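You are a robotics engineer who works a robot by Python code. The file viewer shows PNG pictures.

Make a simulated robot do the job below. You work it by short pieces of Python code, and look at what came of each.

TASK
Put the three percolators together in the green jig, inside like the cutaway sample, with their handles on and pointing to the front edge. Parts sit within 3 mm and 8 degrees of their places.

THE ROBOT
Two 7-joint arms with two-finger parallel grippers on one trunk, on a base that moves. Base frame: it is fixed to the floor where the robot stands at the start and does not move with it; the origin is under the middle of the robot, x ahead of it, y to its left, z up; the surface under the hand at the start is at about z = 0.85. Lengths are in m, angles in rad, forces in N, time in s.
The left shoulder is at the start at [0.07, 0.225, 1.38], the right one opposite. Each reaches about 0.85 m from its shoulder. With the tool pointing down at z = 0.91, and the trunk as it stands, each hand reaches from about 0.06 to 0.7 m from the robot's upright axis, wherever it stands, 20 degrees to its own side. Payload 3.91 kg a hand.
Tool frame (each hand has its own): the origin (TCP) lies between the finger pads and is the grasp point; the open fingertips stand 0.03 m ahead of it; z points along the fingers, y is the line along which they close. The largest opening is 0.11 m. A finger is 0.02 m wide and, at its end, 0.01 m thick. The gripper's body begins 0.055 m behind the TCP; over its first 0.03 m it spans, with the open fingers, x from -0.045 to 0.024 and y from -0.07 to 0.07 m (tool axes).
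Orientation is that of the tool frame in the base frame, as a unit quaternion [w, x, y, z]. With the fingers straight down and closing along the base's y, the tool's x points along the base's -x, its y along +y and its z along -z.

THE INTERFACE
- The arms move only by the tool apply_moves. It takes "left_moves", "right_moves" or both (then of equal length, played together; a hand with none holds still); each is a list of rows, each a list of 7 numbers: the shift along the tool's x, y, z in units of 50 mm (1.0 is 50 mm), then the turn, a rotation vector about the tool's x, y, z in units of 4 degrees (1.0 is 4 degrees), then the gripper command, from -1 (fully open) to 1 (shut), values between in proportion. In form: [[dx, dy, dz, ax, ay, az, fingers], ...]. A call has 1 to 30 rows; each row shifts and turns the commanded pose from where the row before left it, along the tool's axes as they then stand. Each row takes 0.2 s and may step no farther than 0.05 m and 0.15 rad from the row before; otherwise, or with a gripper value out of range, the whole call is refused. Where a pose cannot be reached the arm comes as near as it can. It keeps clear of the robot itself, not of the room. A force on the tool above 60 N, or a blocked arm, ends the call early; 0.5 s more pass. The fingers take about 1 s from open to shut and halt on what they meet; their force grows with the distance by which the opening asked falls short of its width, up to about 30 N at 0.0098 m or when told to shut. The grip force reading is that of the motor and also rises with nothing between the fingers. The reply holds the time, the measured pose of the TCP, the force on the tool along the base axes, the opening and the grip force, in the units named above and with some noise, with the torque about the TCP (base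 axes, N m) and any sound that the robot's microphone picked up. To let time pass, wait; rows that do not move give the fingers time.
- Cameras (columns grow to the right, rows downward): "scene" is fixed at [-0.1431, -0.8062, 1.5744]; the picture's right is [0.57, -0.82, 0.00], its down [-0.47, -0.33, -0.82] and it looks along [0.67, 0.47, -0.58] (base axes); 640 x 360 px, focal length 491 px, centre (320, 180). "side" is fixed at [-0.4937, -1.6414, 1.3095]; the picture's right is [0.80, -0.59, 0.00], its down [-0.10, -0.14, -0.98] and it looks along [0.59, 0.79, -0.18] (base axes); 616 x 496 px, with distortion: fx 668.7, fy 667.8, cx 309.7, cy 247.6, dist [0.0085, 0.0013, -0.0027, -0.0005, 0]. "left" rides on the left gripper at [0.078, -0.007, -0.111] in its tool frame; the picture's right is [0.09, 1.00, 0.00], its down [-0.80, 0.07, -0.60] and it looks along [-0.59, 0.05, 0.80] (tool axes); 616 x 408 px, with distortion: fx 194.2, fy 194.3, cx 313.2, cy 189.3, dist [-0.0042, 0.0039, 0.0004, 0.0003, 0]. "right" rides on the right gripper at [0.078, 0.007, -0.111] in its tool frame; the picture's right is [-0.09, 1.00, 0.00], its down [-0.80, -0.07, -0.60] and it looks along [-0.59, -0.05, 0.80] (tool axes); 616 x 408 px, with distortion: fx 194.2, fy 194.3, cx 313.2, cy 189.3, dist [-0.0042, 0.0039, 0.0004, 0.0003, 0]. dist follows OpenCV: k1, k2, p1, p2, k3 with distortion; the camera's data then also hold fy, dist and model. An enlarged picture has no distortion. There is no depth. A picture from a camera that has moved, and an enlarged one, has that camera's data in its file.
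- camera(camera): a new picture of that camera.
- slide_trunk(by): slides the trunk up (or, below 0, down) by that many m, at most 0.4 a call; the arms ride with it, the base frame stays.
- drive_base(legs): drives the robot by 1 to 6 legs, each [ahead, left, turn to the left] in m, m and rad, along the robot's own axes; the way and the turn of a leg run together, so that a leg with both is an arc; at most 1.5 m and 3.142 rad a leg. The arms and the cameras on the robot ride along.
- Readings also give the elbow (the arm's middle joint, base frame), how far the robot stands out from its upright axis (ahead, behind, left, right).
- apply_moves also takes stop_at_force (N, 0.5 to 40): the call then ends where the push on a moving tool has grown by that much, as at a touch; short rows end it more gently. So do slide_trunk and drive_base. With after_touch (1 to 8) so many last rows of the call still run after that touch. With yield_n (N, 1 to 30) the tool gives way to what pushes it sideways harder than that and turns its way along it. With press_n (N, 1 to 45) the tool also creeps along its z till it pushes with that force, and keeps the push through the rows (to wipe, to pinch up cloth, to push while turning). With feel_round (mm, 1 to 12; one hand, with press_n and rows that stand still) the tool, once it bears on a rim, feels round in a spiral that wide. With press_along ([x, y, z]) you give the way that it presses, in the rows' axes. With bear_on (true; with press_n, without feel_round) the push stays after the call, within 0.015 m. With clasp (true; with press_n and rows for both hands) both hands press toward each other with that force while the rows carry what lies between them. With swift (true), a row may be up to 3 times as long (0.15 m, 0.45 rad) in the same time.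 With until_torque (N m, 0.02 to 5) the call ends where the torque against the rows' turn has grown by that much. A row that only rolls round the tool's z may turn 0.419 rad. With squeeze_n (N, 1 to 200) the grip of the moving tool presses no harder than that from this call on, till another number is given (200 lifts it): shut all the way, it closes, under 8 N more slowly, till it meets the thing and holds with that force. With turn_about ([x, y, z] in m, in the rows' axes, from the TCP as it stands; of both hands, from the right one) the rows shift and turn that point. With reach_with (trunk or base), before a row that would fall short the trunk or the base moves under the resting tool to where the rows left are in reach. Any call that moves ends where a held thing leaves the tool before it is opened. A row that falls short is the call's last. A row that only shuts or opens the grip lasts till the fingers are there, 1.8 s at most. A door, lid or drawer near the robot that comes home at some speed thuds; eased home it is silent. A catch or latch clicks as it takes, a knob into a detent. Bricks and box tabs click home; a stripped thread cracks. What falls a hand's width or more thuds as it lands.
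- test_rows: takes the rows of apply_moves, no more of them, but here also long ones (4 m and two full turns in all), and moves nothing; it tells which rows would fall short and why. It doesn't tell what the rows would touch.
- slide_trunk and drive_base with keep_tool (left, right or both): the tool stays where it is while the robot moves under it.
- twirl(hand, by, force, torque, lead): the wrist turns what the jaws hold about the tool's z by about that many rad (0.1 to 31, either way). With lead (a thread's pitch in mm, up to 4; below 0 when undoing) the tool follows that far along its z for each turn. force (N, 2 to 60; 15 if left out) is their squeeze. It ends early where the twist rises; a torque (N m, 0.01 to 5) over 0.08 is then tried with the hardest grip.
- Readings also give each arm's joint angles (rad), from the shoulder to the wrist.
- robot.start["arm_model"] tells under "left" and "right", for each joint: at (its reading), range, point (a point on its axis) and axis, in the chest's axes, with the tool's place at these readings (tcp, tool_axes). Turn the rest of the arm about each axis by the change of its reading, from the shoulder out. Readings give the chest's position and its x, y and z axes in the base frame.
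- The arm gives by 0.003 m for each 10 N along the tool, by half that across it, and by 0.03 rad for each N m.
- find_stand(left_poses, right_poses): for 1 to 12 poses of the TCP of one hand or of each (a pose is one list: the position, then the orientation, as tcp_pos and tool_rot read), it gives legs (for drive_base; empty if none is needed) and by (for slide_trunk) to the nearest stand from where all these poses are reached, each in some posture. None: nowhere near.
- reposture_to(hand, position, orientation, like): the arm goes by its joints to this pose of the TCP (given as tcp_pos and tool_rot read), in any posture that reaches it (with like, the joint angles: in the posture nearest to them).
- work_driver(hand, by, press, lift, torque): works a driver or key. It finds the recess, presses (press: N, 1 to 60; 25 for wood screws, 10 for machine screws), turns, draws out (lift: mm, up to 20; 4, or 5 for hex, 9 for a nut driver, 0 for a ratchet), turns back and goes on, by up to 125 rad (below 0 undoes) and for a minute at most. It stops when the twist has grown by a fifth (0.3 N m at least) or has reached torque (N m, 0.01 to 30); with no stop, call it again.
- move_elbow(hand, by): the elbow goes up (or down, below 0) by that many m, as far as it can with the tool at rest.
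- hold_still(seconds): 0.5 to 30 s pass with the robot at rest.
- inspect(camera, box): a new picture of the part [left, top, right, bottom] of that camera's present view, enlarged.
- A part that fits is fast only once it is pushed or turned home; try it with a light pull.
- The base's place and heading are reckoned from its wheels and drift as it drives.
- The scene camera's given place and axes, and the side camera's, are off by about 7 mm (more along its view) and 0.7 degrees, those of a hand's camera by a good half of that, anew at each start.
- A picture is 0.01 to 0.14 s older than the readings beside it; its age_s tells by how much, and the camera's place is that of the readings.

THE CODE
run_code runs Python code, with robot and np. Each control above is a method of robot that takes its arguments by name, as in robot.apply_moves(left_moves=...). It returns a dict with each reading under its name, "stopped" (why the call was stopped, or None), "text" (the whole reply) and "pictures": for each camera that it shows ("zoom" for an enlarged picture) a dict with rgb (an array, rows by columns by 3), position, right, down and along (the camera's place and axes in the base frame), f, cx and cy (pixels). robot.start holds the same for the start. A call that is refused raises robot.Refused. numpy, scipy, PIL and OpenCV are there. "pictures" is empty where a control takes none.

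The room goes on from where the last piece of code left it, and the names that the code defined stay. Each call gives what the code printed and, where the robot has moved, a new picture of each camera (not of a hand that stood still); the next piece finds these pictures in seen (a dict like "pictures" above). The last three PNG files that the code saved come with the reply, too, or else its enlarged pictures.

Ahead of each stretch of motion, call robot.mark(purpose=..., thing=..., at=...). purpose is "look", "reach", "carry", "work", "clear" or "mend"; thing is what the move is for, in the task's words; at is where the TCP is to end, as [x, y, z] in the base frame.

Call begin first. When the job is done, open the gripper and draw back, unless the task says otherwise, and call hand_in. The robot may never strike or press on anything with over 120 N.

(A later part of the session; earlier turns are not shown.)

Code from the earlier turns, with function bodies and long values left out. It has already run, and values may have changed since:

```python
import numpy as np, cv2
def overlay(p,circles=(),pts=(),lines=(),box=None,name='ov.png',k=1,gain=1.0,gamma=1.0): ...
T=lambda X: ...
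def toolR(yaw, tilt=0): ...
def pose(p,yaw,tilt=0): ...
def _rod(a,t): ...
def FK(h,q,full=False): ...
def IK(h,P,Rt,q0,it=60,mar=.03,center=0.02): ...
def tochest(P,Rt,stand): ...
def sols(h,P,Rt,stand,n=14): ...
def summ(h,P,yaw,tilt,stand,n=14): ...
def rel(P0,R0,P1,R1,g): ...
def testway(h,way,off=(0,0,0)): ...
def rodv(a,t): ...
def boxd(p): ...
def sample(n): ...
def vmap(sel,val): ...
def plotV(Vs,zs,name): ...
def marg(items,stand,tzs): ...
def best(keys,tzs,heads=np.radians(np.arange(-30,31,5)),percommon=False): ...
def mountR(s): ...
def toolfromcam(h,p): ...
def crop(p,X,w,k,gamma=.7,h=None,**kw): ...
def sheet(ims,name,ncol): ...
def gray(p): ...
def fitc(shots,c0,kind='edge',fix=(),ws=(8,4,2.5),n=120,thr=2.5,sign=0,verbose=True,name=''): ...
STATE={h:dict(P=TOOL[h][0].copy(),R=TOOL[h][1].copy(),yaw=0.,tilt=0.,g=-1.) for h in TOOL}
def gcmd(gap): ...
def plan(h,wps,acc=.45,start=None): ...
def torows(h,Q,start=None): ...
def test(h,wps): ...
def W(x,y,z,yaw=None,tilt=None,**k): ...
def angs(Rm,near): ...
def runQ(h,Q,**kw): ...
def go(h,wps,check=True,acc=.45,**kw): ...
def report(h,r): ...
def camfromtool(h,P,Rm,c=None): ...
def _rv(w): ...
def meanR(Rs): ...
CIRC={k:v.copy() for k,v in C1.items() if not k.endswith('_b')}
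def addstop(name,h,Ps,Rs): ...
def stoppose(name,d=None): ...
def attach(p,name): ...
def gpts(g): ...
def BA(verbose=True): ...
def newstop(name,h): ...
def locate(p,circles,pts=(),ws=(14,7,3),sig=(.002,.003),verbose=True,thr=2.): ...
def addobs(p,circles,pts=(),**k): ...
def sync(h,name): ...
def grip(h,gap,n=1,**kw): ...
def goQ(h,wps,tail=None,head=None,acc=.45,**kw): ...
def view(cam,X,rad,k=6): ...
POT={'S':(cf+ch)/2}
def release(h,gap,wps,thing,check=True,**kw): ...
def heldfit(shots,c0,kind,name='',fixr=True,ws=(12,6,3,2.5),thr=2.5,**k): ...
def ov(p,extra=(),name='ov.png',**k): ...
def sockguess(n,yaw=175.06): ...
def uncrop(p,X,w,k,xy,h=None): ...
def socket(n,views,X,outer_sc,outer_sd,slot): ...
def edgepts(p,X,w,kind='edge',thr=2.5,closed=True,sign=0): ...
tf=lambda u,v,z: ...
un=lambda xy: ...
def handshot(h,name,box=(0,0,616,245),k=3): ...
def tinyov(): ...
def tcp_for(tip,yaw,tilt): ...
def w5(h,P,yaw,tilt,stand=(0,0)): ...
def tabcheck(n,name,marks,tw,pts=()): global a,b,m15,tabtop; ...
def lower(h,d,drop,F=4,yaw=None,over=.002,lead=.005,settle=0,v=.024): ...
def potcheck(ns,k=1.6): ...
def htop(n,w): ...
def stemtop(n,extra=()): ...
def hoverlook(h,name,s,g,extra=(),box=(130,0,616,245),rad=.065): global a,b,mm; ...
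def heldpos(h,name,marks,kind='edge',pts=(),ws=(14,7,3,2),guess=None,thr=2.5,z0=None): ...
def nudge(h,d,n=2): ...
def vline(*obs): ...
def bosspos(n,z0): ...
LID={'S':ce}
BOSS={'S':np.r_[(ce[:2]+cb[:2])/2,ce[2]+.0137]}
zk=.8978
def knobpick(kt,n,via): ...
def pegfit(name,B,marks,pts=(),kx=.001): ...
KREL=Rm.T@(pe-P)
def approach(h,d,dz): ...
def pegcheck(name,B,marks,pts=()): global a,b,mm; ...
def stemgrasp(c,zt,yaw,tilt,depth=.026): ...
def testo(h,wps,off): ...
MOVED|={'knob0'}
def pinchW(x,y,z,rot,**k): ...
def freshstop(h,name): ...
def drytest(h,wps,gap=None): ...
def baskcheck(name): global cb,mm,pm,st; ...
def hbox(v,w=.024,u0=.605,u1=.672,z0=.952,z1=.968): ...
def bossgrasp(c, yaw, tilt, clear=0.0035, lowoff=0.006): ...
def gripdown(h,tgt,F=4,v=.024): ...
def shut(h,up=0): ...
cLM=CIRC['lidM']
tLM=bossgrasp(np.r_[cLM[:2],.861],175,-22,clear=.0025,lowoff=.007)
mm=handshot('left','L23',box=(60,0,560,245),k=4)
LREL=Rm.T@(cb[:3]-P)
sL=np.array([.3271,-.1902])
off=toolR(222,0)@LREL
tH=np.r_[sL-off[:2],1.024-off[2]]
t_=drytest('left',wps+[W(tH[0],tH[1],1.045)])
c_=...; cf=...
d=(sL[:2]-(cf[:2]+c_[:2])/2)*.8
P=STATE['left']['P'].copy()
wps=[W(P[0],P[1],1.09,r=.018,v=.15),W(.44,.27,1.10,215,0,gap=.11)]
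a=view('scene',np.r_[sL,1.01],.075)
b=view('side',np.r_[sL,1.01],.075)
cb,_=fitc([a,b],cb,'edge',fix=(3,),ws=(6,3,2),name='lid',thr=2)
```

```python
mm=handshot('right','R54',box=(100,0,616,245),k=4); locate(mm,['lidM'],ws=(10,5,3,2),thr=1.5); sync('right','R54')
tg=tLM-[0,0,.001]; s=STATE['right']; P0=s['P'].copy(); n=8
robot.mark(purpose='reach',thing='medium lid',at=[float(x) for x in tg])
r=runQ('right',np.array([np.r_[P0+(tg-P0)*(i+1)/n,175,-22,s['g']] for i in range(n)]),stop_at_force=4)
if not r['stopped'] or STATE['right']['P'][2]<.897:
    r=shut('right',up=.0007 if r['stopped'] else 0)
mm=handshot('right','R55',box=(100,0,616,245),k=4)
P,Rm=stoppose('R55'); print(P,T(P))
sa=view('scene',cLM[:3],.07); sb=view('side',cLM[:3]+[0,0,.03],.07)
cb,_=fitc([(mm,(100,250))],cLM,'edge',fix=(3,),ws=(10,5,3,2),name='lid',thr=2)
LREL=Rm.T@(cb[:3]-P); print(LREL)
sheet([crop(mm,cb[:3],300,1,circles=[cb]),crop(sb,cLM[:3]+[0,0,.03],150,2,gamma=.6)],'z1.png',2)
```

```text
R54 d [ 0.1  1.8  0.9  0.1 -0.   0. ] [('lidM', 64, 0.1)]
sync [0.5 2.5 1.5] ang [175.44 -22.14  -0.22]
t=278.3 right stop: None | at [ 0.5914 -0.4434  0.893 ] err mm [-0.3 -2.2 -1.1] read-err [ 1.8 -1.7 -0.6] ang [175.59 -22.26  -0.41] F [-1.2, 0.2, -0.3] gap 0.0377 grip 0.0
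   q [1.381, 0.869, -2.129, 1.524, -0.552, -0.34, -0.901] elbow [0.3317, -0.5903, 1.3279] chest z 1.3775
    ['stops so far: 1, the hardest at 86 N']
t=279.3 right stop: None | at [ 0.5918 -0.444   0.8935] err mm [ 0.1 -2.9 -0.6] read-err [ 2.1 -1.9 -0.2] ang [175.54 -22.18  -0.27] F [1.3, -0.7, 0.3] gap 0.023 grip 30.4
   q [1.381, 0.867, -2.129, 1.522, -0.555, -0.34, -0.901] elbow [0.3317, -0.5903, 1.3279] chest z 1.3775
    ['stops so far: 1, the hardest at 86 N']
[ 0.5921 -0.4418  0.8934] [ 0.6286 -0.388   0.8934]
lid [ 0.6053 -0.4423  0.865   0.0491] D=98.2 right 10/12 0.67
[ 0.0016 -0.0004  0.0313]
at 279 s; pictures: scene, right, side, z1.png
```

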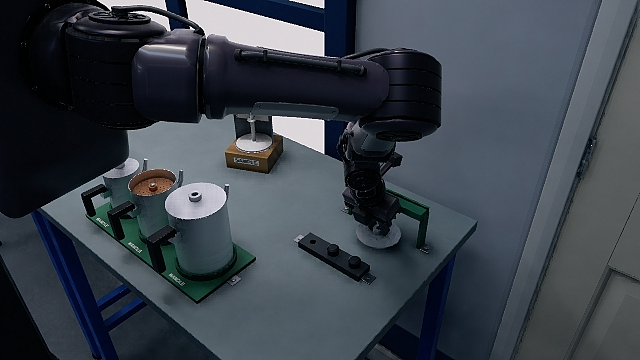

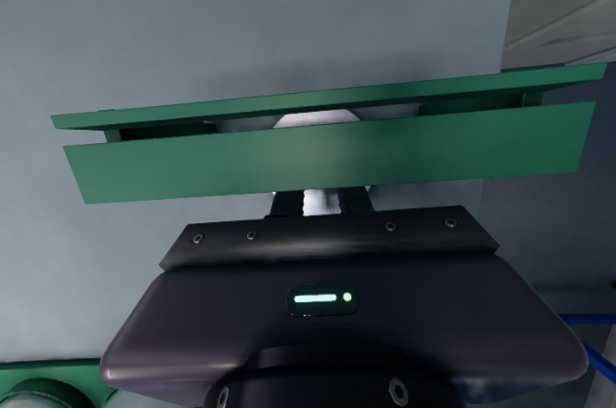

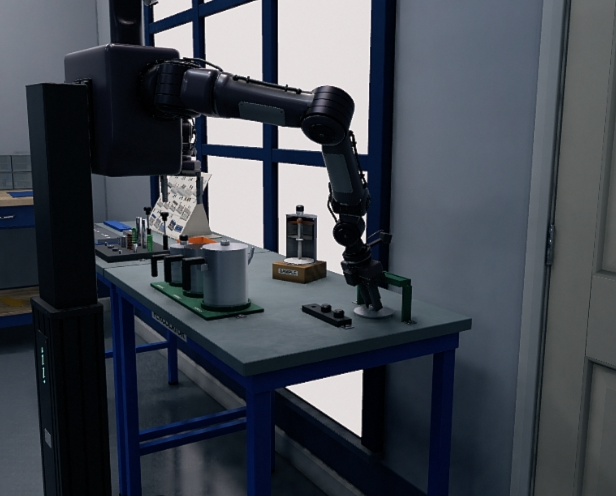

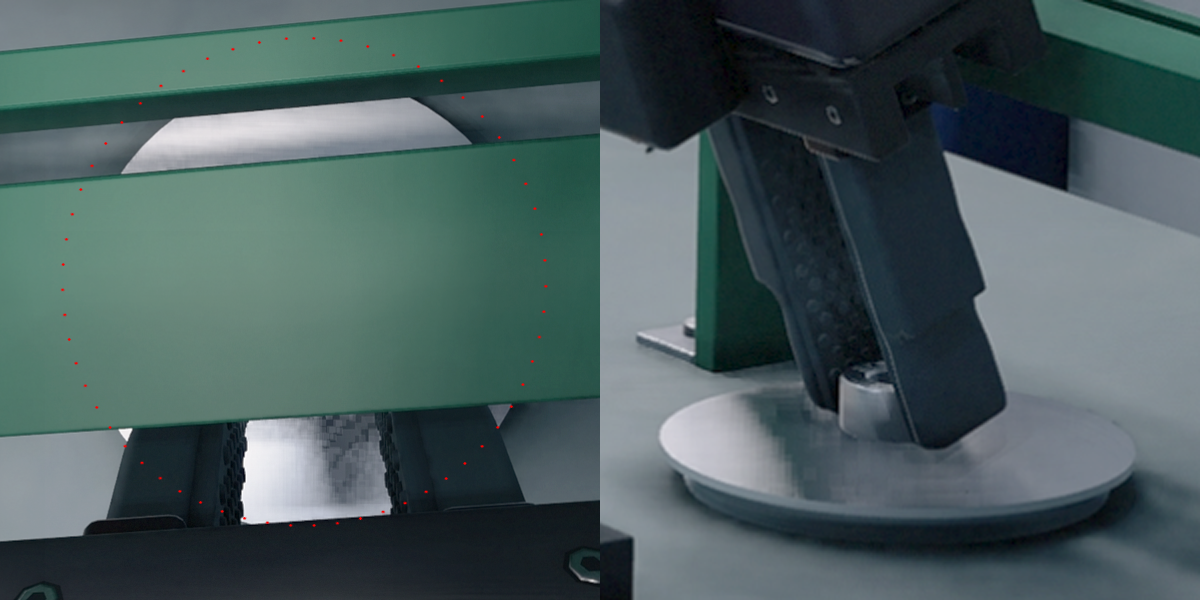

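```python
LREL=Rm.T@(cLM[:3]-P); LREL[1]=0; print(LREL)
MOVED.add('lidM')
sM=np.array([.3389,-.0452]); off=toolR(240,-22)@LREL; tH=np.r_[sM-off[:2],1.0042-off[2]]; print(tH)
P=STATE['right']['P'].copy(); U=T(P)
def Wu(du,dv,dz,*a_,**k): return W(*tf(U[0]+du,U[1]+dv,U[2]+dz),*a_,**k)
wps=[Wu(-.002,0,.010,r=.005,v=.08),Wu(-.040,0,.043,r=.02,v=.14),Wu(-.085,.01,.075,176,-22,r=.025,v=.2),W(.485,-.24,1.068,205,-22,r=.05),W(tH[0]+.05,tH[1]-.02,1.07,236,-22,r=.025),W(*tH,240,-22,v=.08)]
t_=drytest('right',wps+[W(tH[0],tH[1],1.025)]); print(t_); Q=plan('right',wps)
for q in Q:
    c=q[:3]+toolR(q[3],q[4])@LREL; u=T(c); print(np.round(c,3),'far edge u %.3f near %.3f top %.3f bottom %.3f'%(u[0]+.049,u[0]-.049,c[2],c[2]-.0098),'d to potL %.3f'%np.hypot(*(c[:2]-sL)),round(q[3]))
```

```text
[-0.0056  0.      0.0365]
[ 0.3347 -0.0525  1.0401]
every row is in reach
[ 0.594 -0.441  0.871] far edge u 0.680 near 0.582 top 0.871 bottom 0.861 d to potL 0.367 175
[ 0.574 -0.44   0.889] far edge u 0.660 near 0.562 top 0.889 bottom 0.879 d to potL 0.351 175
[ 0.549 -0.435  0.909] far edge u 0.634 near 0.536 top 0.909 bottom 0.899 d to potL 0.330 175
[ 0.521 -0.42   0.932] far edge u 0.604 near 0.506 top 0.932 bottom 0.923 d to potL 0.301 177
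[ 0.511 -0.384  0.954] far edge u 0.592 near 0.494 top 0.954 bottom 0.944 d to potL 0.268 182
[ 0.507 -0.346  0.975] far edge u 0.584 near 0.486 top 0.975 bottom 0.965 d to potL 0.237 188
[ 0.502 -0.307  0.995] far edge u 0.576 near 0.478 top 0.995 bottom 0.985 d to potL 0.210 194
[ 0.496 -0.268  1.015] far edge u 0.567 near 0.469 top 1.015 bottom 1.005 d to potL 0.186 200
[ 0.484 -0.228  1.029] far edge u 0.551 near 0.453 top 1.029 bottom 1.019 d to potL 0.161 207
[ 0.464 -0.189  1.033] far edge u 0.528 near 0.430 top 1.033 bottom 1.023 d to potL 0.137 214
[ 0.441 -0.151  1.033] far edge u 0.502 near 0.404 top 1.033 bottom 1.023 d to potL 0.121 221
[ 0.418 -0.113  1.034] far edge u 0.475 near 0.377 top 1.034 bottom 1.024 d to potL 0.120 227
[ 0.395 -0.077  1.033] far edge u 0.450 near 0.352 top 1.033 bottom 1.023 d to potL 0.132 234
[ 0.375 -0.06   1.025] far edge u 0.428 near 0.330 top 1.025 bottom 1.016 d to potL 0.139 237
[ 0.361 -0.054  1.018] far edge u 0.414 near 0.316 top 1.018 bottom 1.008 d to potL 0.140 238
[ 0.349 -0.049  1.01 ] far edge u 0.401 near 0.303 top 1.010 bottom 1.000 d to potL 0.143 239
[ 0.339 -0.045  1.004] far edge u 0.391 near 0.293 top 1.004 bottom 0.994 d to potL 0.145 240
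at 279 s; pictures: scene, side
```

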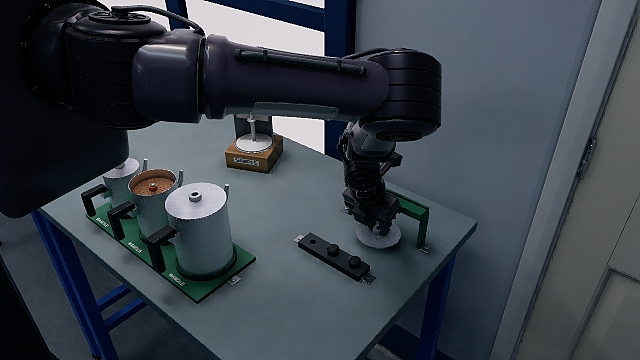

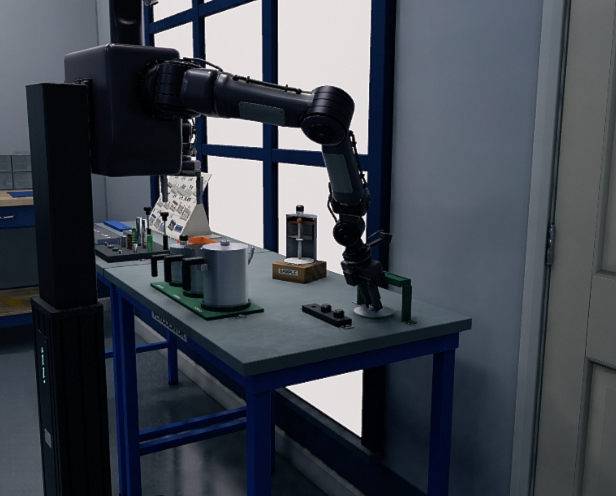

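```python
robot.mark(purpose='carry',thing='medium lid',at=[float(tH[0]),float(tH[1]),1.0266])
r=go('right',wps)
g=np.r_[sM,1.0042,.0491]
hoverlook('right','R56',sM,g,box=(100,0,616,245),rad=.065)
c_,ch,cf=heldpos('right','R56',['lidS_j','knob1'],guess=LREL,ws=(10,5,2.5,2))
print('d',(sM[:2]-c_[:2])*1e3,(sM[:2]-ch[:2])*1e3,(sM[:2]-cf[:2])*1e3)
sheet([crop(x,c_[:3],w,k,circles=[c_]) for x,w,k in ((mm,300,1),(a,190,1.6),(b,150,2))],'z1.png',3)
```

```text
rows 17
t=283.2 right stop: None | at [ 0.3299 -0.0581  1.0421] err mm [-4.8 -5.6  1.9] read-err [-4.8 -5.3  0.7] ang [240.35 -22.37   0.11] F [0.8, -0.4, -1.0] gap 0.023 grip 30.1
   q [1.569, 0.093, -1.904, 2.157, -1.051, -0.506, -0.665] elbow [0.4293, -0.3765, 1.3736] chest z 1.3778
    ['stops so far: 1, the hardest at 86 N']
R56 d [ 0.6  1.2  0.6  0.4 -0.2 -0.1] [('lidS_j', 81, 0.09)]
sync [-4.9 -2.4  1.6] ang [240.21 -22.23   0.03]
hand [ 0.334  -0.0477  1.0046  0.0491] D=98.2 right 79/84 0.34
fixed [ 0.3339 -0.0477  1.0053  0.0491] D=98.2 scene 102/103 0.51|side 102/106 0.43
all [ 0.3339 -0.0478  1.0053  0.0491] D=98.2 right 70/81 0.71|scene 100/101 0.48|side 101/106 0.46
in tool [-0.0062 -0.      0.0369]
d [5.0005 2.5736] [4.8509 2.5194] [5.0405 2.4862]
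at 283 s; pictures: scene, right, side, z1.png
```

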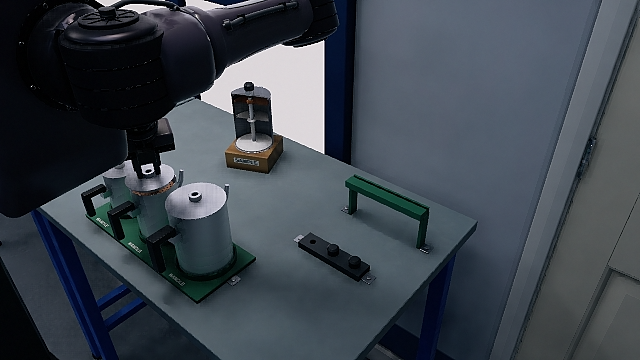

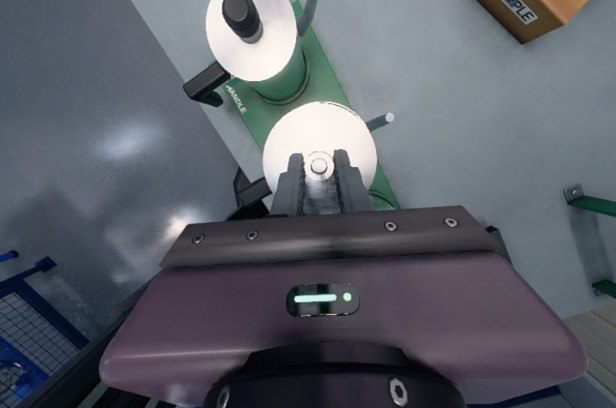

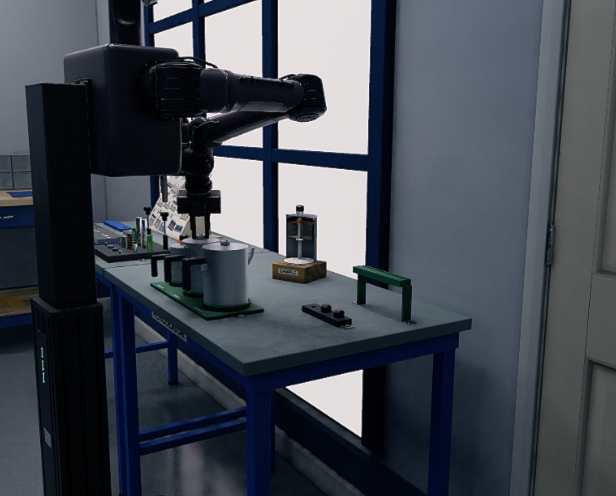

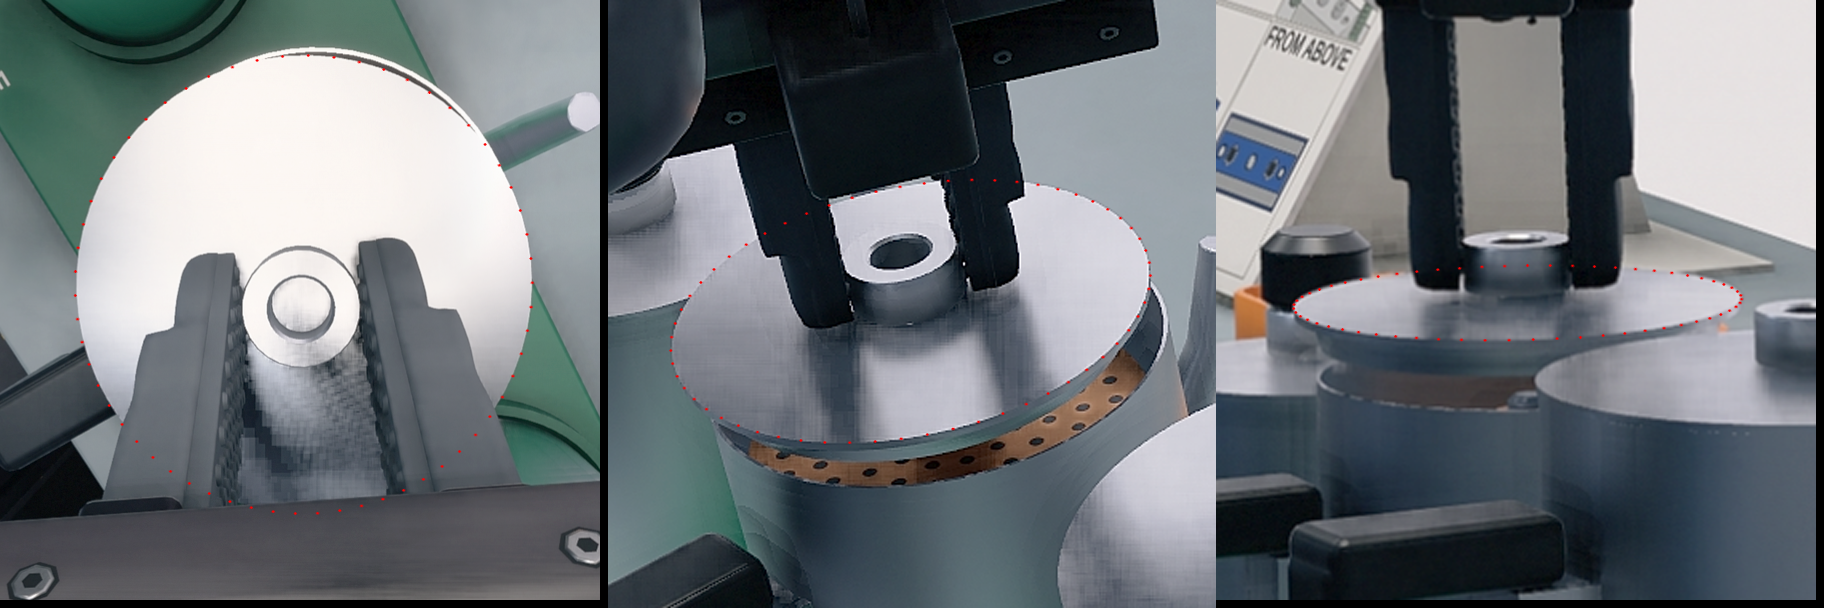

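```python
LREL=np.array([-.0062,0,.0369])
r=approach('right',(sM-c_[:2])*.75,.0035)
g=np.r_[sM,1.0018,.0491]
hoverlook('right','R57',sM,g,box=(100,0,616,245),rad=.065)
c_,ch,cf=heldpos('right','R57',['lidS_j'],guess=LREL,ws=(10,5,2.5,2))
print('d',(sM[:2]-c_[:2])*1e3,(sM[:2]-ch[:2])*1e3,(sM[:2]-cf[:2])*1e3)
sheet([crop(x,c_[:3],w,k,circles=[c_]) for x,w,k in ((mm,300,1),(a,190,1.6),(b,150,2))],'z1.png',3)
```

```text
t=284.4 right stop: None | at [ 0.3334 -0.0558  1.04  ] err mm [-0.2 -2.8  1.8] read-err [-0.3 -3.5  0.4] ang [240.27 -22.29   0.  ] F [0.1, 0.1, -1.0] gap 0.023 grip 29.8
   q [1.564, 0.094, -1.909, 2.14, -1.038, -0.504, -0.686] elbow [0.432, -0.382, 1.3703] chest z 1.3778
    ['stops so far: 1, the hardest at 86 N']
R57 d [ 1.1  1.3 -0.2  0.1 -0.4 -0.2] [('lidS_j', 83, 0.09)]
sync [ 0.2 -0.1  0.5] ang [240.18 -22.2    0.01]
hand [ 0.338  -0.0459  1.0016  0.0491] D=98.2 right 86/87 0.30
fixed [ 0.3378 -0.046   1.0023  0.0491] D=98.2 scene 103/105 0.49|side 99/105 0.49
all [ 0.3379 -0.0459  1.0022  0.0491] D=98.2 right 83/85 0.60|scene 103/105 0.46|side 100/105 0.57
in tool [-0.0062  0.      0.037 ]
d [0.9863 0.7496] [0.9109 0.6686] [1.0577 0.8155]
at 284 s; pictures: scene, right, side, z1.png
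```

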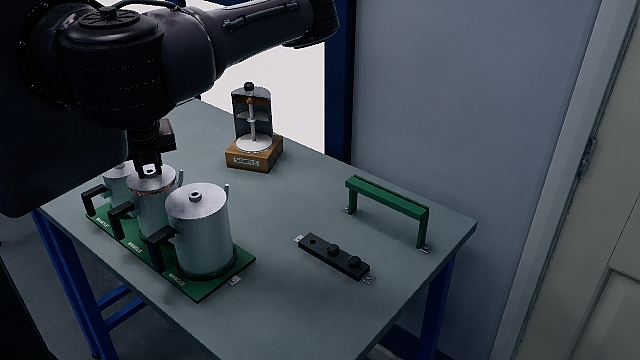

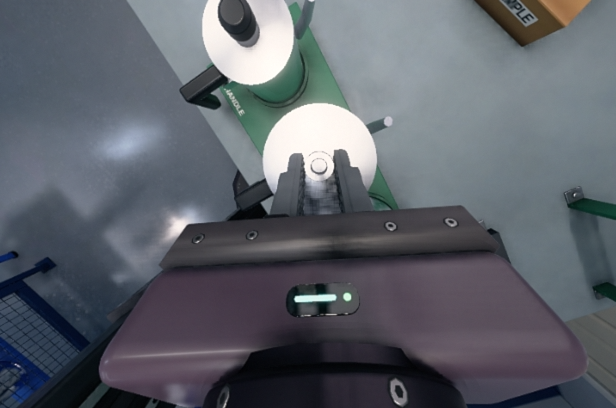

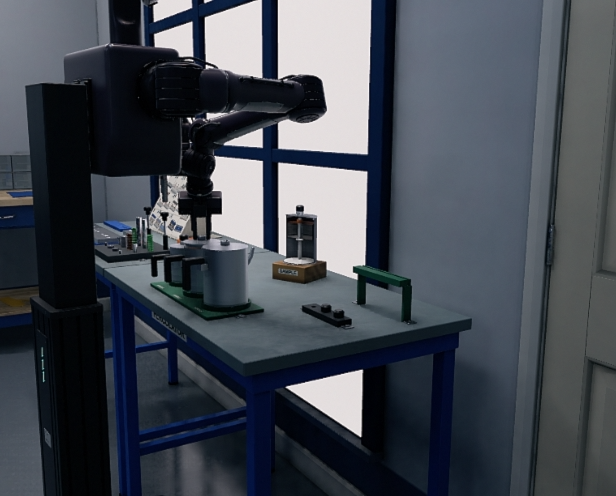

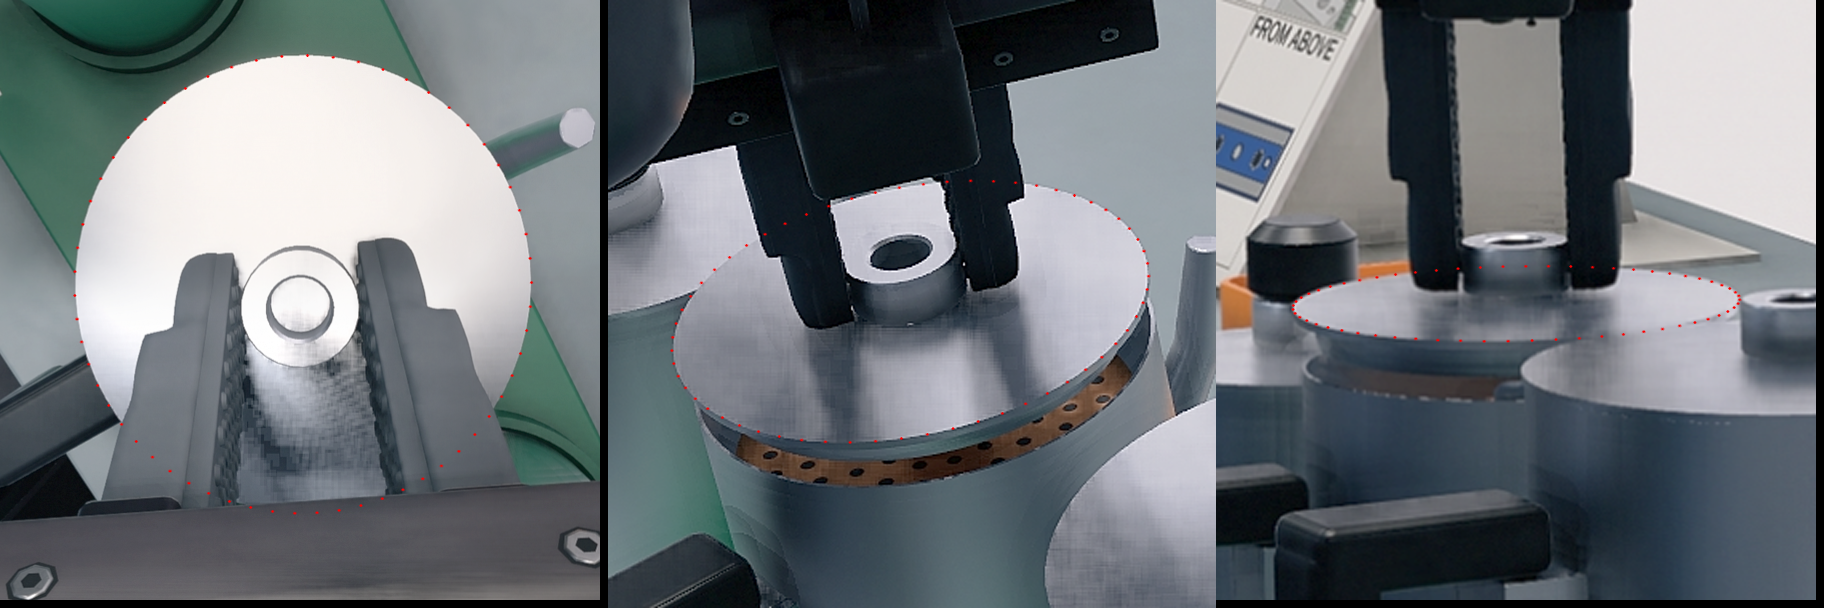

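```python
d=(sM[:2]-c_[:2])*.8
r=lower('right',d,c_[2]-.9907,F=3,over=.003,lead=.002)
a=view('scene',np.r_[sM,.99],.065); b=view('side',np.r_[sM,.99],.065)
cb,_=fitc([a,b],np.r_[sM,.9907,.0491],'edge',fix=(3,),ws=(6,3,2),name='lid',thr=2)
print('lid-pot',(cb[:3]-np.r_[sM,.9887])*1e3)
sheet([crop(x,cb[:3],w,k,circles=[cb]) for x,w,k in ((a,190,2),(b,150,2.5))],'z1.png',2)
```

```text
shift mm [0.8 0.6 0. ] drop 11.5 rows 4
t=285.9 right stop: stopped in row 4 (right hand): the force on the tool changed by as much as was asked; the commanded pose now lies on the row's line, as far along as the tool got | at [ 0.3338 -0.0561  1.0269] err mm [-0.7 -3.6  2.6] read-err [-0.3 -3.7  2.3] ang [240.33 -22.35   0.06] F [0.0, 0.4, -0.7] gap 0.023 grip 30.2
   q [1.541, 0.094, -1.937, 2.121, -1.009, -0.527, -0.717] elbow [0.4268, -0.3808, 1.3615] chest z 1.3777
    ['stops so far: 1, the hardest at 86 N', "stopped in row 4 (right hand): the force on the tool changed by as much as was asked; the commanded pose now lies on the row's line, as far along as the tool got"]
lid [ 0.3385 -0.0464  0.9904  0.0491] D=98.2 scene 96/101 0.52|side 73/80 0.55
lid-pot [-0.3596 -1.202   1.6801]
at 286 s; pictures: scene, right, side, z1.png
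```

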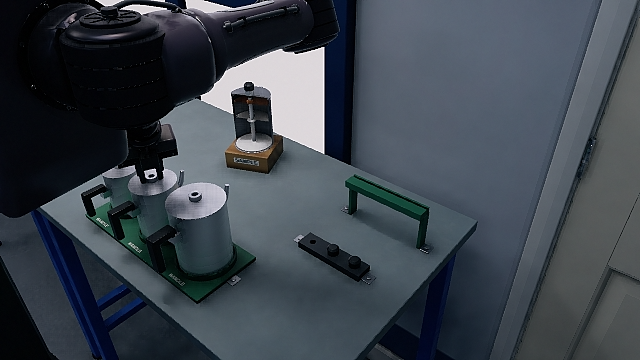

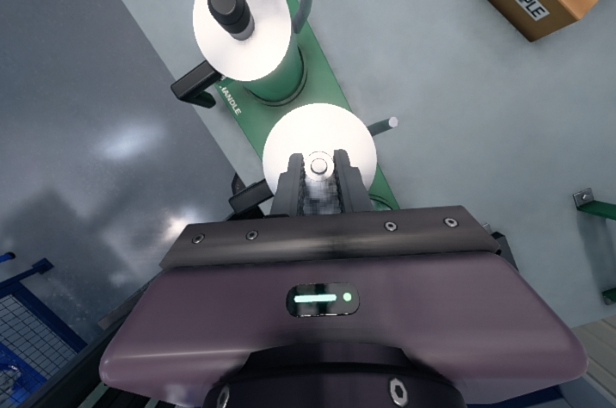

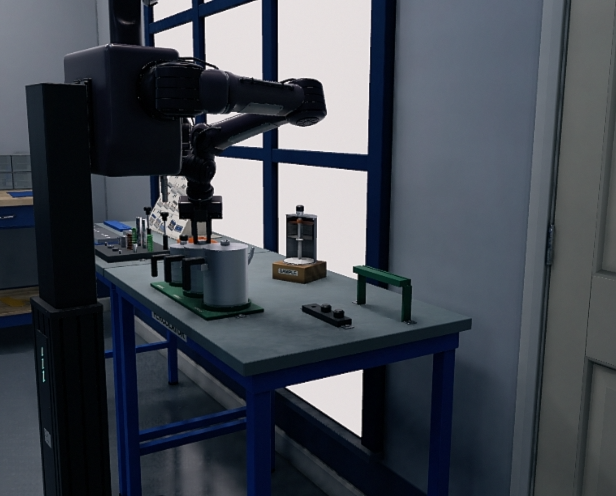

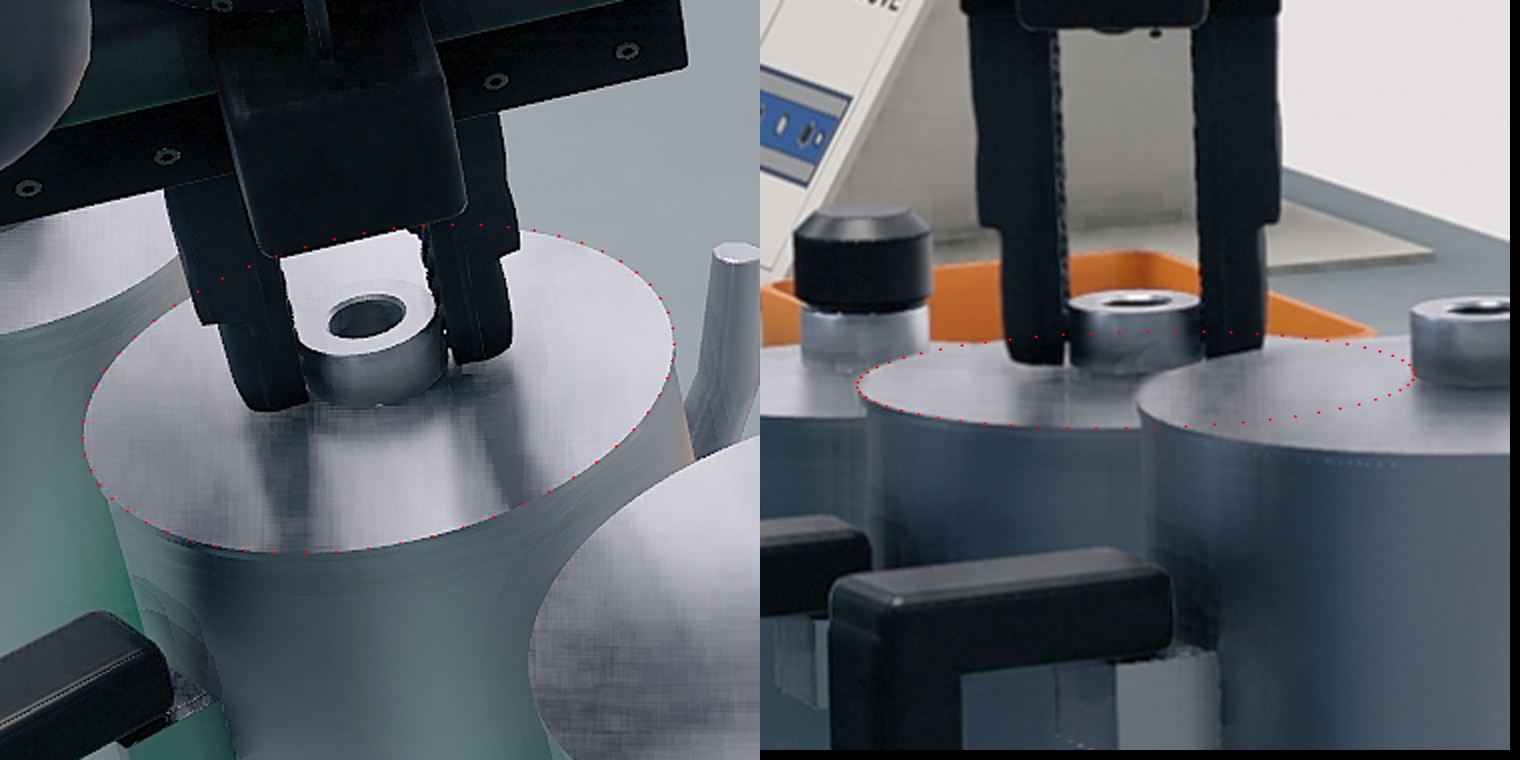

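```python
print(CIRC['knob0'],CIRC['knob1'],CIRC['knob2'],zk)
k1=CIRC['knob1']; P=STATE['right']['P'].copy()
wps=[W(P[0],P[1],1.072,r=.018,v=.15),W(.46,-.21,1.075,205,-10,r=.06),W(k1[0],k1[1],zk+.036,175,0,gap=.04)]
r=release('right',.038,wps,'medium lid')
mm=handshot('right','R58',box=(100,0,616,245),k=4)
locate(mm,['knob1','knob2'],ws=(8,4,2.5,2),thr=1.5); sync('right','R58')
for n,z0 in (('M',.9905),('L',1.0105)):
    ce,cb,ci=bosspos(n,z0); LID[n]=ce.copy(); BOSS[n]=np.r_[(ce[:2]+cb[:2]+ci[:2])/3,cb[2]]; CIRC['lid%s_j'%n]=ce.copy(); print(n,BOSS[n],(ce[:3]-POT[n][:3])*1e3)
    import shutil; shutil.copy('z2.png','b%s.png'%n)
sheet([overlay(mm,[CIRC['knob1'],CIRC['knob2']],name=None,gamma=.6,k=.7)],'z1.png',1)
```

```text
[ 0.4883 -0.3448  0.8828  0.0085] [ 0.4836 -0.3994  0.8829  0.0085] [ 0.4788 -0.454   0.8828  0.0085] 0.8978
rows 14
t=290.0 right stop: None | at [ 0.4846 -0.4008  0.9338] err mm [ 1.  -1.3 -0. ] read-err [ 2.6 -0.6 -2.9] ang [175.68  -0.2   -0.42] F [-0.6, 0.6, -0.9] gap 0.0405 grip 0.2
   q [1.484, 0.89, -2.077, 1.758, -1.002, -0.155, -0.656] elbow [0.329, -0.5927, 1.351] chest z 1.3762
    ['stops so far: 1, the hardest at 86 N']
R58 d [ 1.5  0.9  1.1 11.4  0.9  0. ] [('knob1', 120, 0.22), ('knob2', 120, 0.28)]
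sync [ 2.7  1.8 -0.6] ang [175.4   -0.03  -0.95]
lid edge [ 0.3391 -0.0472  0.9904  0.0489] D=97.9 scene 120/120 0.17|side 80/84 0.41
boss [ 0.3392 -0.047   1.0043  0.0116] D=23.2 scene 41/41 0.45|side 56/56 0.36
hole [ 0.3387 -0.0479  1.0043  0.0061] D=12.2 scene 57/60 0.37
M [ 0.339  -0.0474  1.0043] [ 0.1659 -1.9707  1.7295]
lid edge [ 0.328  -0.1894  1.0105  0.0569] D=113.8 scene 120/120 0.13|side 112/112 0.32
boss [ 0.3282 -0.1891  1.0243  0.0116] D=23.2 scene 37/37 0.41|side 59/59 0.35
hole [ 0.3277 -0.1899  1.0243  0.0061] D=12.2 scene 59/60 0.34
L [ 0.328  -0.1895  1.0243] [1.075  0.7441 1.9171]
at 290 s; pictures: scene, right, side, z2.png, bL.png, z1.png
```

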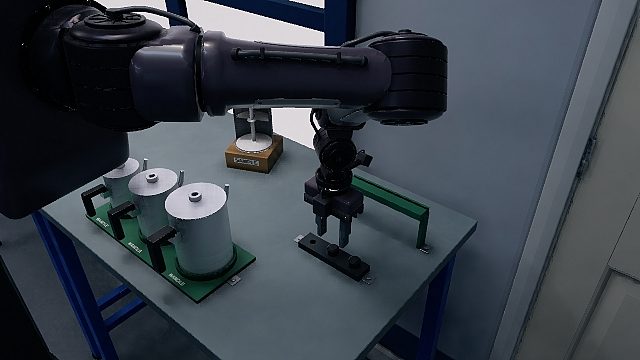

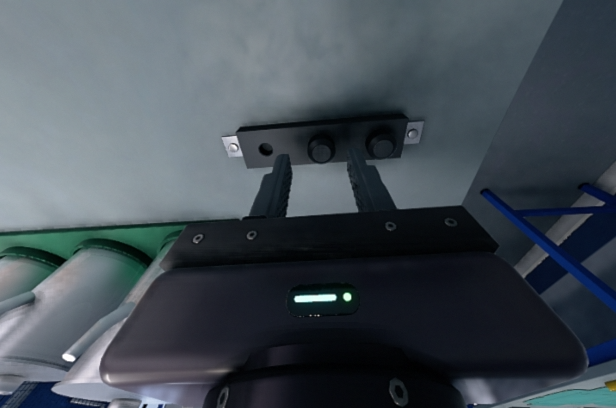

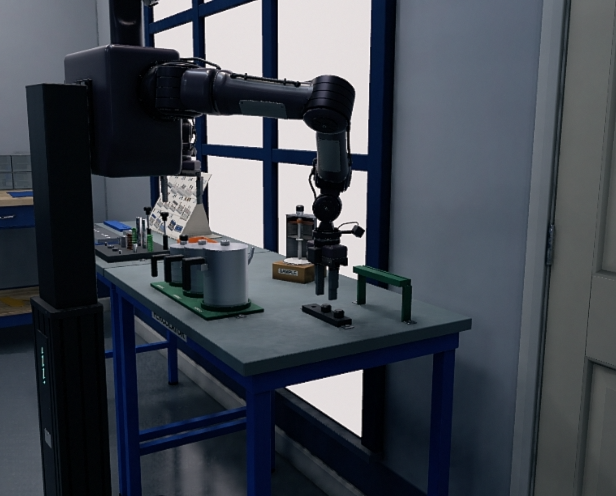

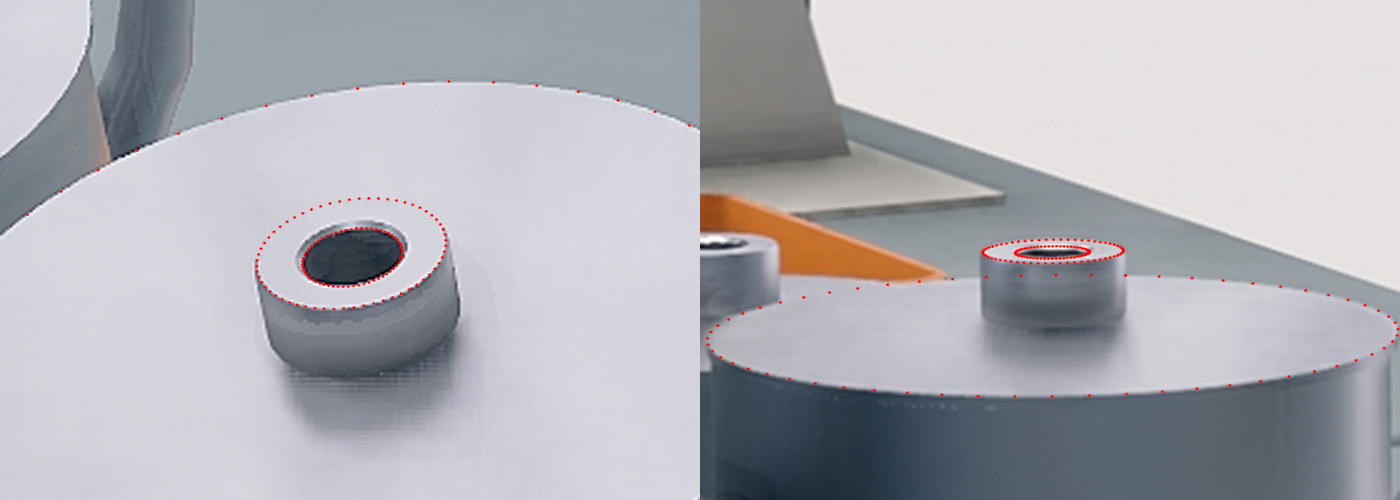

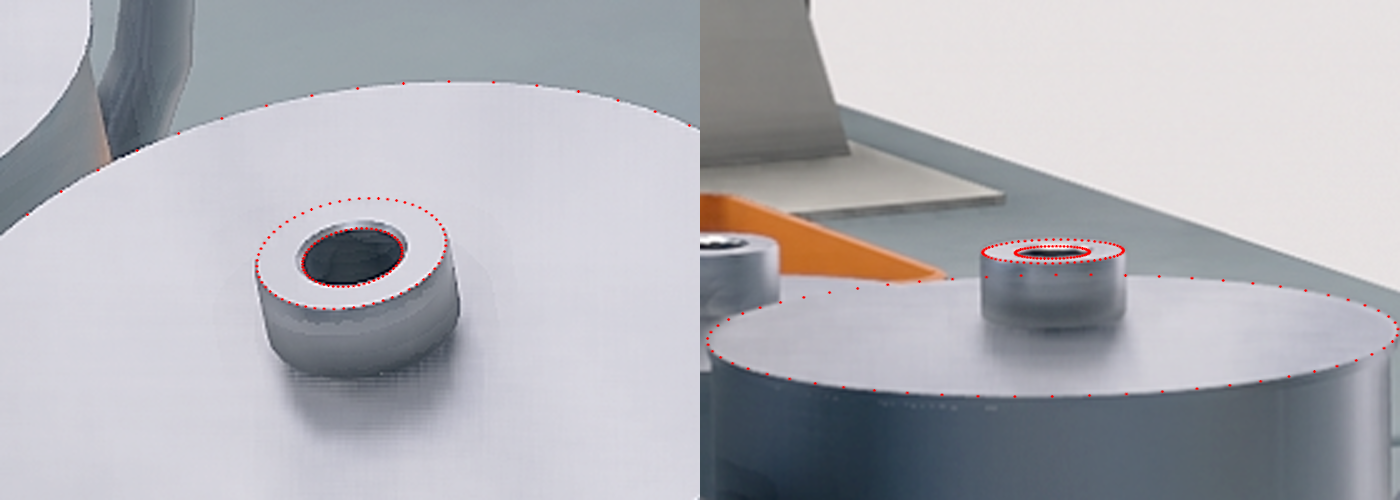

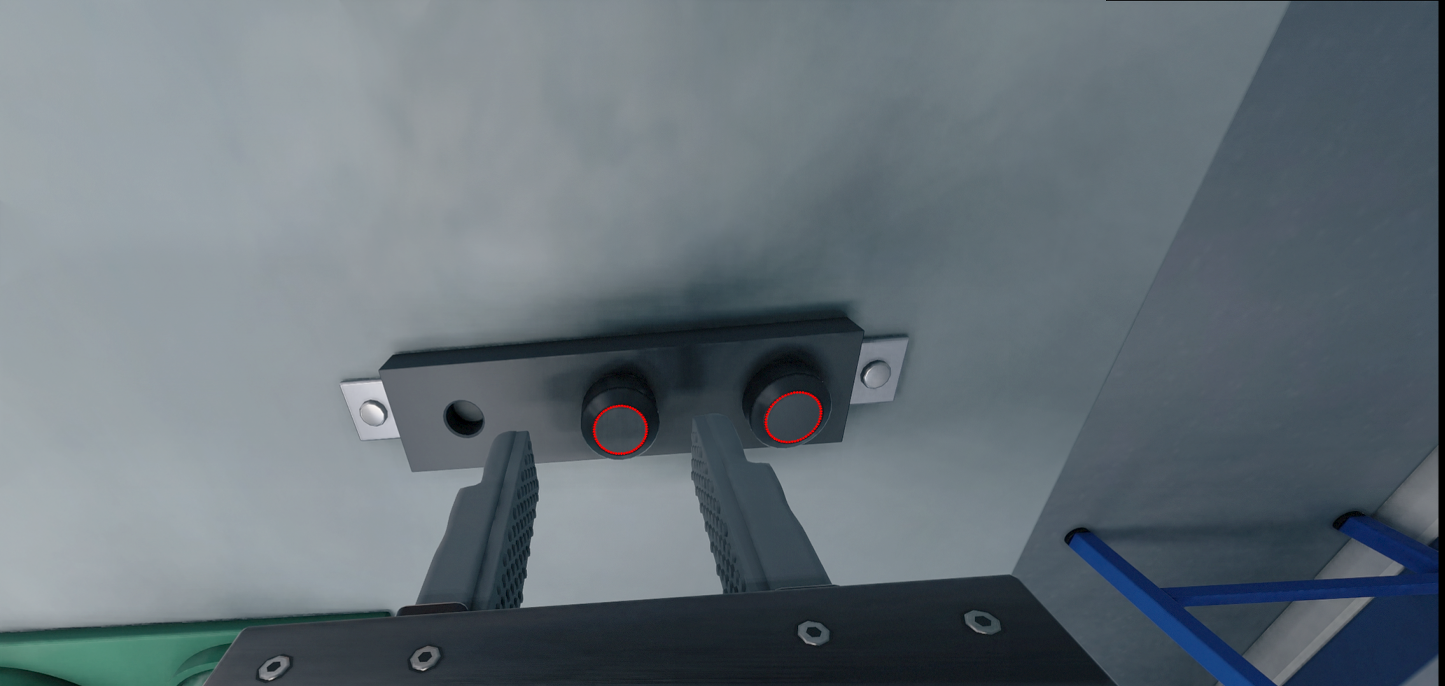

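```python
BOSS['M']=np.array([.33915,-.0471,1.0043]); BOSS['L']=np.array([.3281,-.18925,1.0243])
tg=np.r_[k1[:2]+[.0005,0],zk+.0004]
robot.mark(purpose='reach',thing='lid knob',at=[float(x) for x in tg])
r=gripdown('right',tg)
if not r['stopped'] or STATE['right']['P'][2]<.901:
    r=shut('right',up=.001 if r['stopped'] else 0)
mm=handshot('right','R59',box=(100,0,616,245),k=4)
locate(mm,['knob2'],ws=(8,4,2.5,2),thr=1.5,sig=(.002,.001)); P,Rm=stoppose('R59'); print(P)
kk,_=fitc([mm],k1,'edge',fix=(2,3),ws=(8,4,2.5,2),name='knob top',thr=1.,n=90)
KTOP=Rm.T@(kk[:3]-P); print(KTOP)
sb=view('side',k1[:3],.03)
sheet([crop(mm,kk[:3],100,3,gamma=.5,circles=[kk]),crop(sb,k1[:3]-[0,0,.008],75,4,gamma=.5)],'z1.png',2)
```

```text
t=291.9 right stop: None | at [ 0.4864 -0.3998  0.8968] err mm [ 2.3 -0.3 -1.4] read-err [ 1.8  0.9 -0.7] ang [175.62  -0.18  -0.43] F [0.4, -0.7, 0.4] gap 0.0403 grip 0.0
   q [1.405, 0.843, -2.089, 1.674, -0.93, -0.169, -0.688] elbow [0.3381, -0.5823, 1.3343] chest z 1.3762
    ['stops so far: 1, the hardest at 86 N']
t=292.7 right stop: None | at [ 0.4852 -0.4011  0.8985] err mm [ 1.1 -1.7  0.3] read-err [ 2.4 -2.  -0.4] ang [175.59   0.    -0.15] F [-0.4, -3.7, 0.3] gap 0.0243 grip 30.2
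   q [1.408, 0.843, -2.089, 1.672, -0.937, -0.169, -0.688] elbow [0.3381, -0.5823, 1.3343] chest z 1.3756
    ['stops so far: 1, the hardest at 86 N']
R59 d [-0.8 -0.9 -2.5 -0.  -0.1 -0. ] [('knob2', 120, 0.43)]
[ 0.4843 -0.4004  0.8954]
knob top [ 0.4837 -0.4004  0.8829  0.0085] D=17.0 right 67/90 0.56
[-0.0006  0.0001  0.0125]
at 293 s; pictures: scene, right, side, z1.png
```

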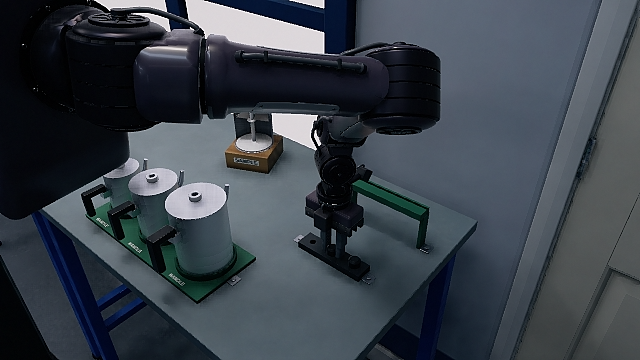

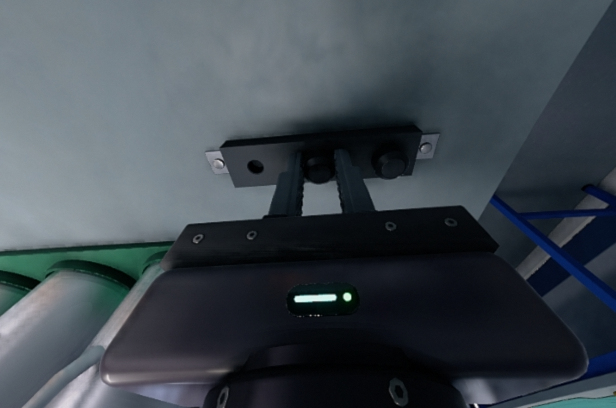

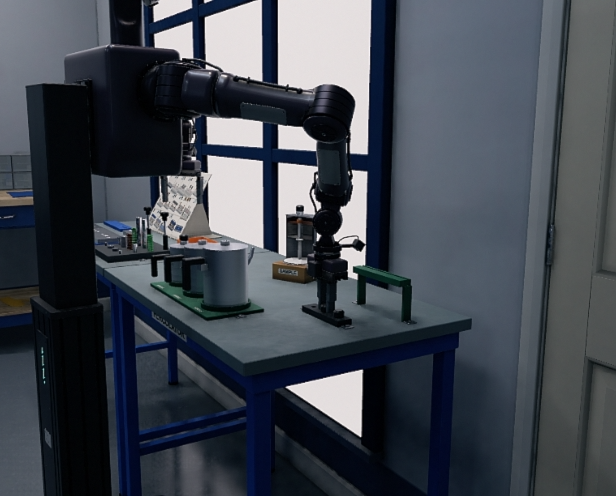

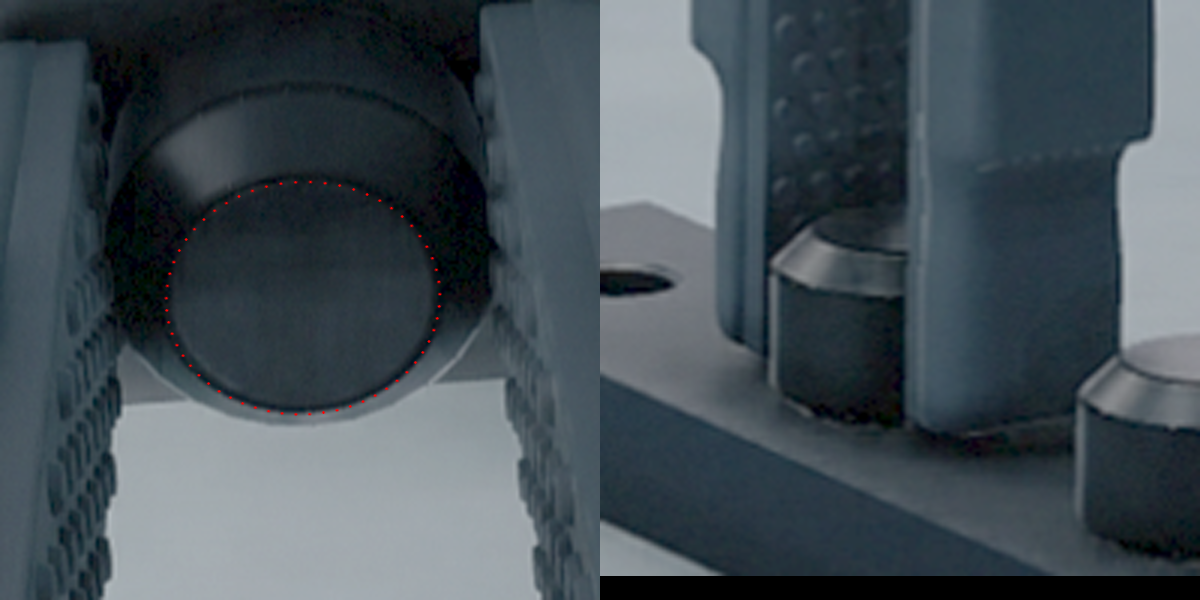

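```python
MOVED.add('knob1')
def knobcarry(n,via,yaw,kx):
    B=BOSS[n]; zh=B[2]+zk-.8645; P=STATE['right']['P'].copy(); o=toolR(yaw,0)@np.array([kx,0,0])
    wps=[W(P[0],P[1]-.0005,zk+.05,r=.03,v=.1)]+via+[W(B[0]-o[0],B[1]-o[1],zh+.045,yaw,0,r=.02),W(B[0]-o[0],B[1]-o[1],zh+.018,yaw,0,v=.05)]
    t_=drytest('right',wps+[W(B[0],B[1],zh-.003)]); print(t_); assert 'every row' in t_
    print(np.round(plan('right',wps),3))
    robot.mark(purpose='carry',thing='lid knob',at=[float(B[0]),float(B[1]),float(zh)])
    return go('right',wps)
r=knobcarry('M',[W(.46,-.21,1.08,195,0,r=.06)],215,-.001)
B=BOSS['M']
mm=handshot('right','R60',box=(130,0,616,245),k=4); a=view('scene',B+[0,0,.01],.03); b=view('side',B+[0,0,.01],.03)
pg,g0=pegfit('R60',B,['lidS_j',('lidM_j',(-50,130))],kx=-.001)
sheet([overlay(mm,[CIRC['lidS_j'],CIRC['lidM_j'],CIRC['lidL_j']],name=None,gamma=.7,k=.7)],'z2.png',1)
```

```text
every row is in reach
[[  0.484  -0.4     0.912 175.      0.      1.   ]
 [  0.484  -0.398   0.932 175.163   0.      1.   ]
 [  0.482  -0.384   0.958 176.719   0.      1.   ]
 [  0.478  -0.351   0.982 180.174   0.      1.   ]
 [  0.474  -0.317   1.006 183.73    0.      1.   ]
 [  0.469  -0.283   1.029 187.286   0.      1.   ]
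 [  0.465  -0.249   1.052 190.863   0.      1.   ]
 [  0.454  -0.214   1.07  194.776   0.      1.   ]
 [  0.436  -0.178   1.08  198.925   0.      1.   ]
 [  0.412  -0.144   1.081 203.024   0.      1.   ]
 [  0.387  -0.111   1.082 207.104   0.      1.   ]
 [  0.363  -0.078   1.082 211.18    0.      1.   ]
 [  0.344  -0.052   1.079 214.331   0.      1.   ]
 [  0.34   -0.047   1.064 214.997   0.      1.   ]
 [  0.34   -0.047   1.056 215.      0.      1.   ]]
rows 15
t=296.2 right stop: None | at [ 0.3376 -0.0493  1.0592] err mm [-2.3 -2.7  3.6] read-err [-4.2 -2.7  2.5] ang [215.58  -0.45  -0.33] F [-0.7, -0.1, -0.3] gap 0.0243 grip 29.6
   q [1.751, -0.148, -1.878, 1.887, -1.192, 0.058, -0.169] elbow [0.4172, -0.3055, 1.4278] chest z 1.3782
    ['stops so far: 1, the hardest at 86 N']
R60 d [ 0.3  1.   0.3  3.4 -6.5  1.4] [('lidS_j', 89, 0.31), ('lidM_j', 60, 0.19)]
sync [-3.6  0.1  3.1] ang [215.49  -0.73  -0.2 ]
knob shoulder [ 0.3349 -0.0475  1.0382  0.0125] D=25.0 right 24/25 0.31|right 11/12 0.60
peg [ 0.3352 -0.0473  1.0158  0.0055] D=11.0 scene 23/23 0.41|side 23/23 0.45
by tool [ 0.3359 -0.0466  1.0152] peg-boss mm [-3.96 -0.16 11.48] tool [-3.28  0.55 10.9 ] peg in tool [-0.002   0.0002  0.0429]
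at 296 s; pictures: scene, right, side, z1.png, z2.png
```

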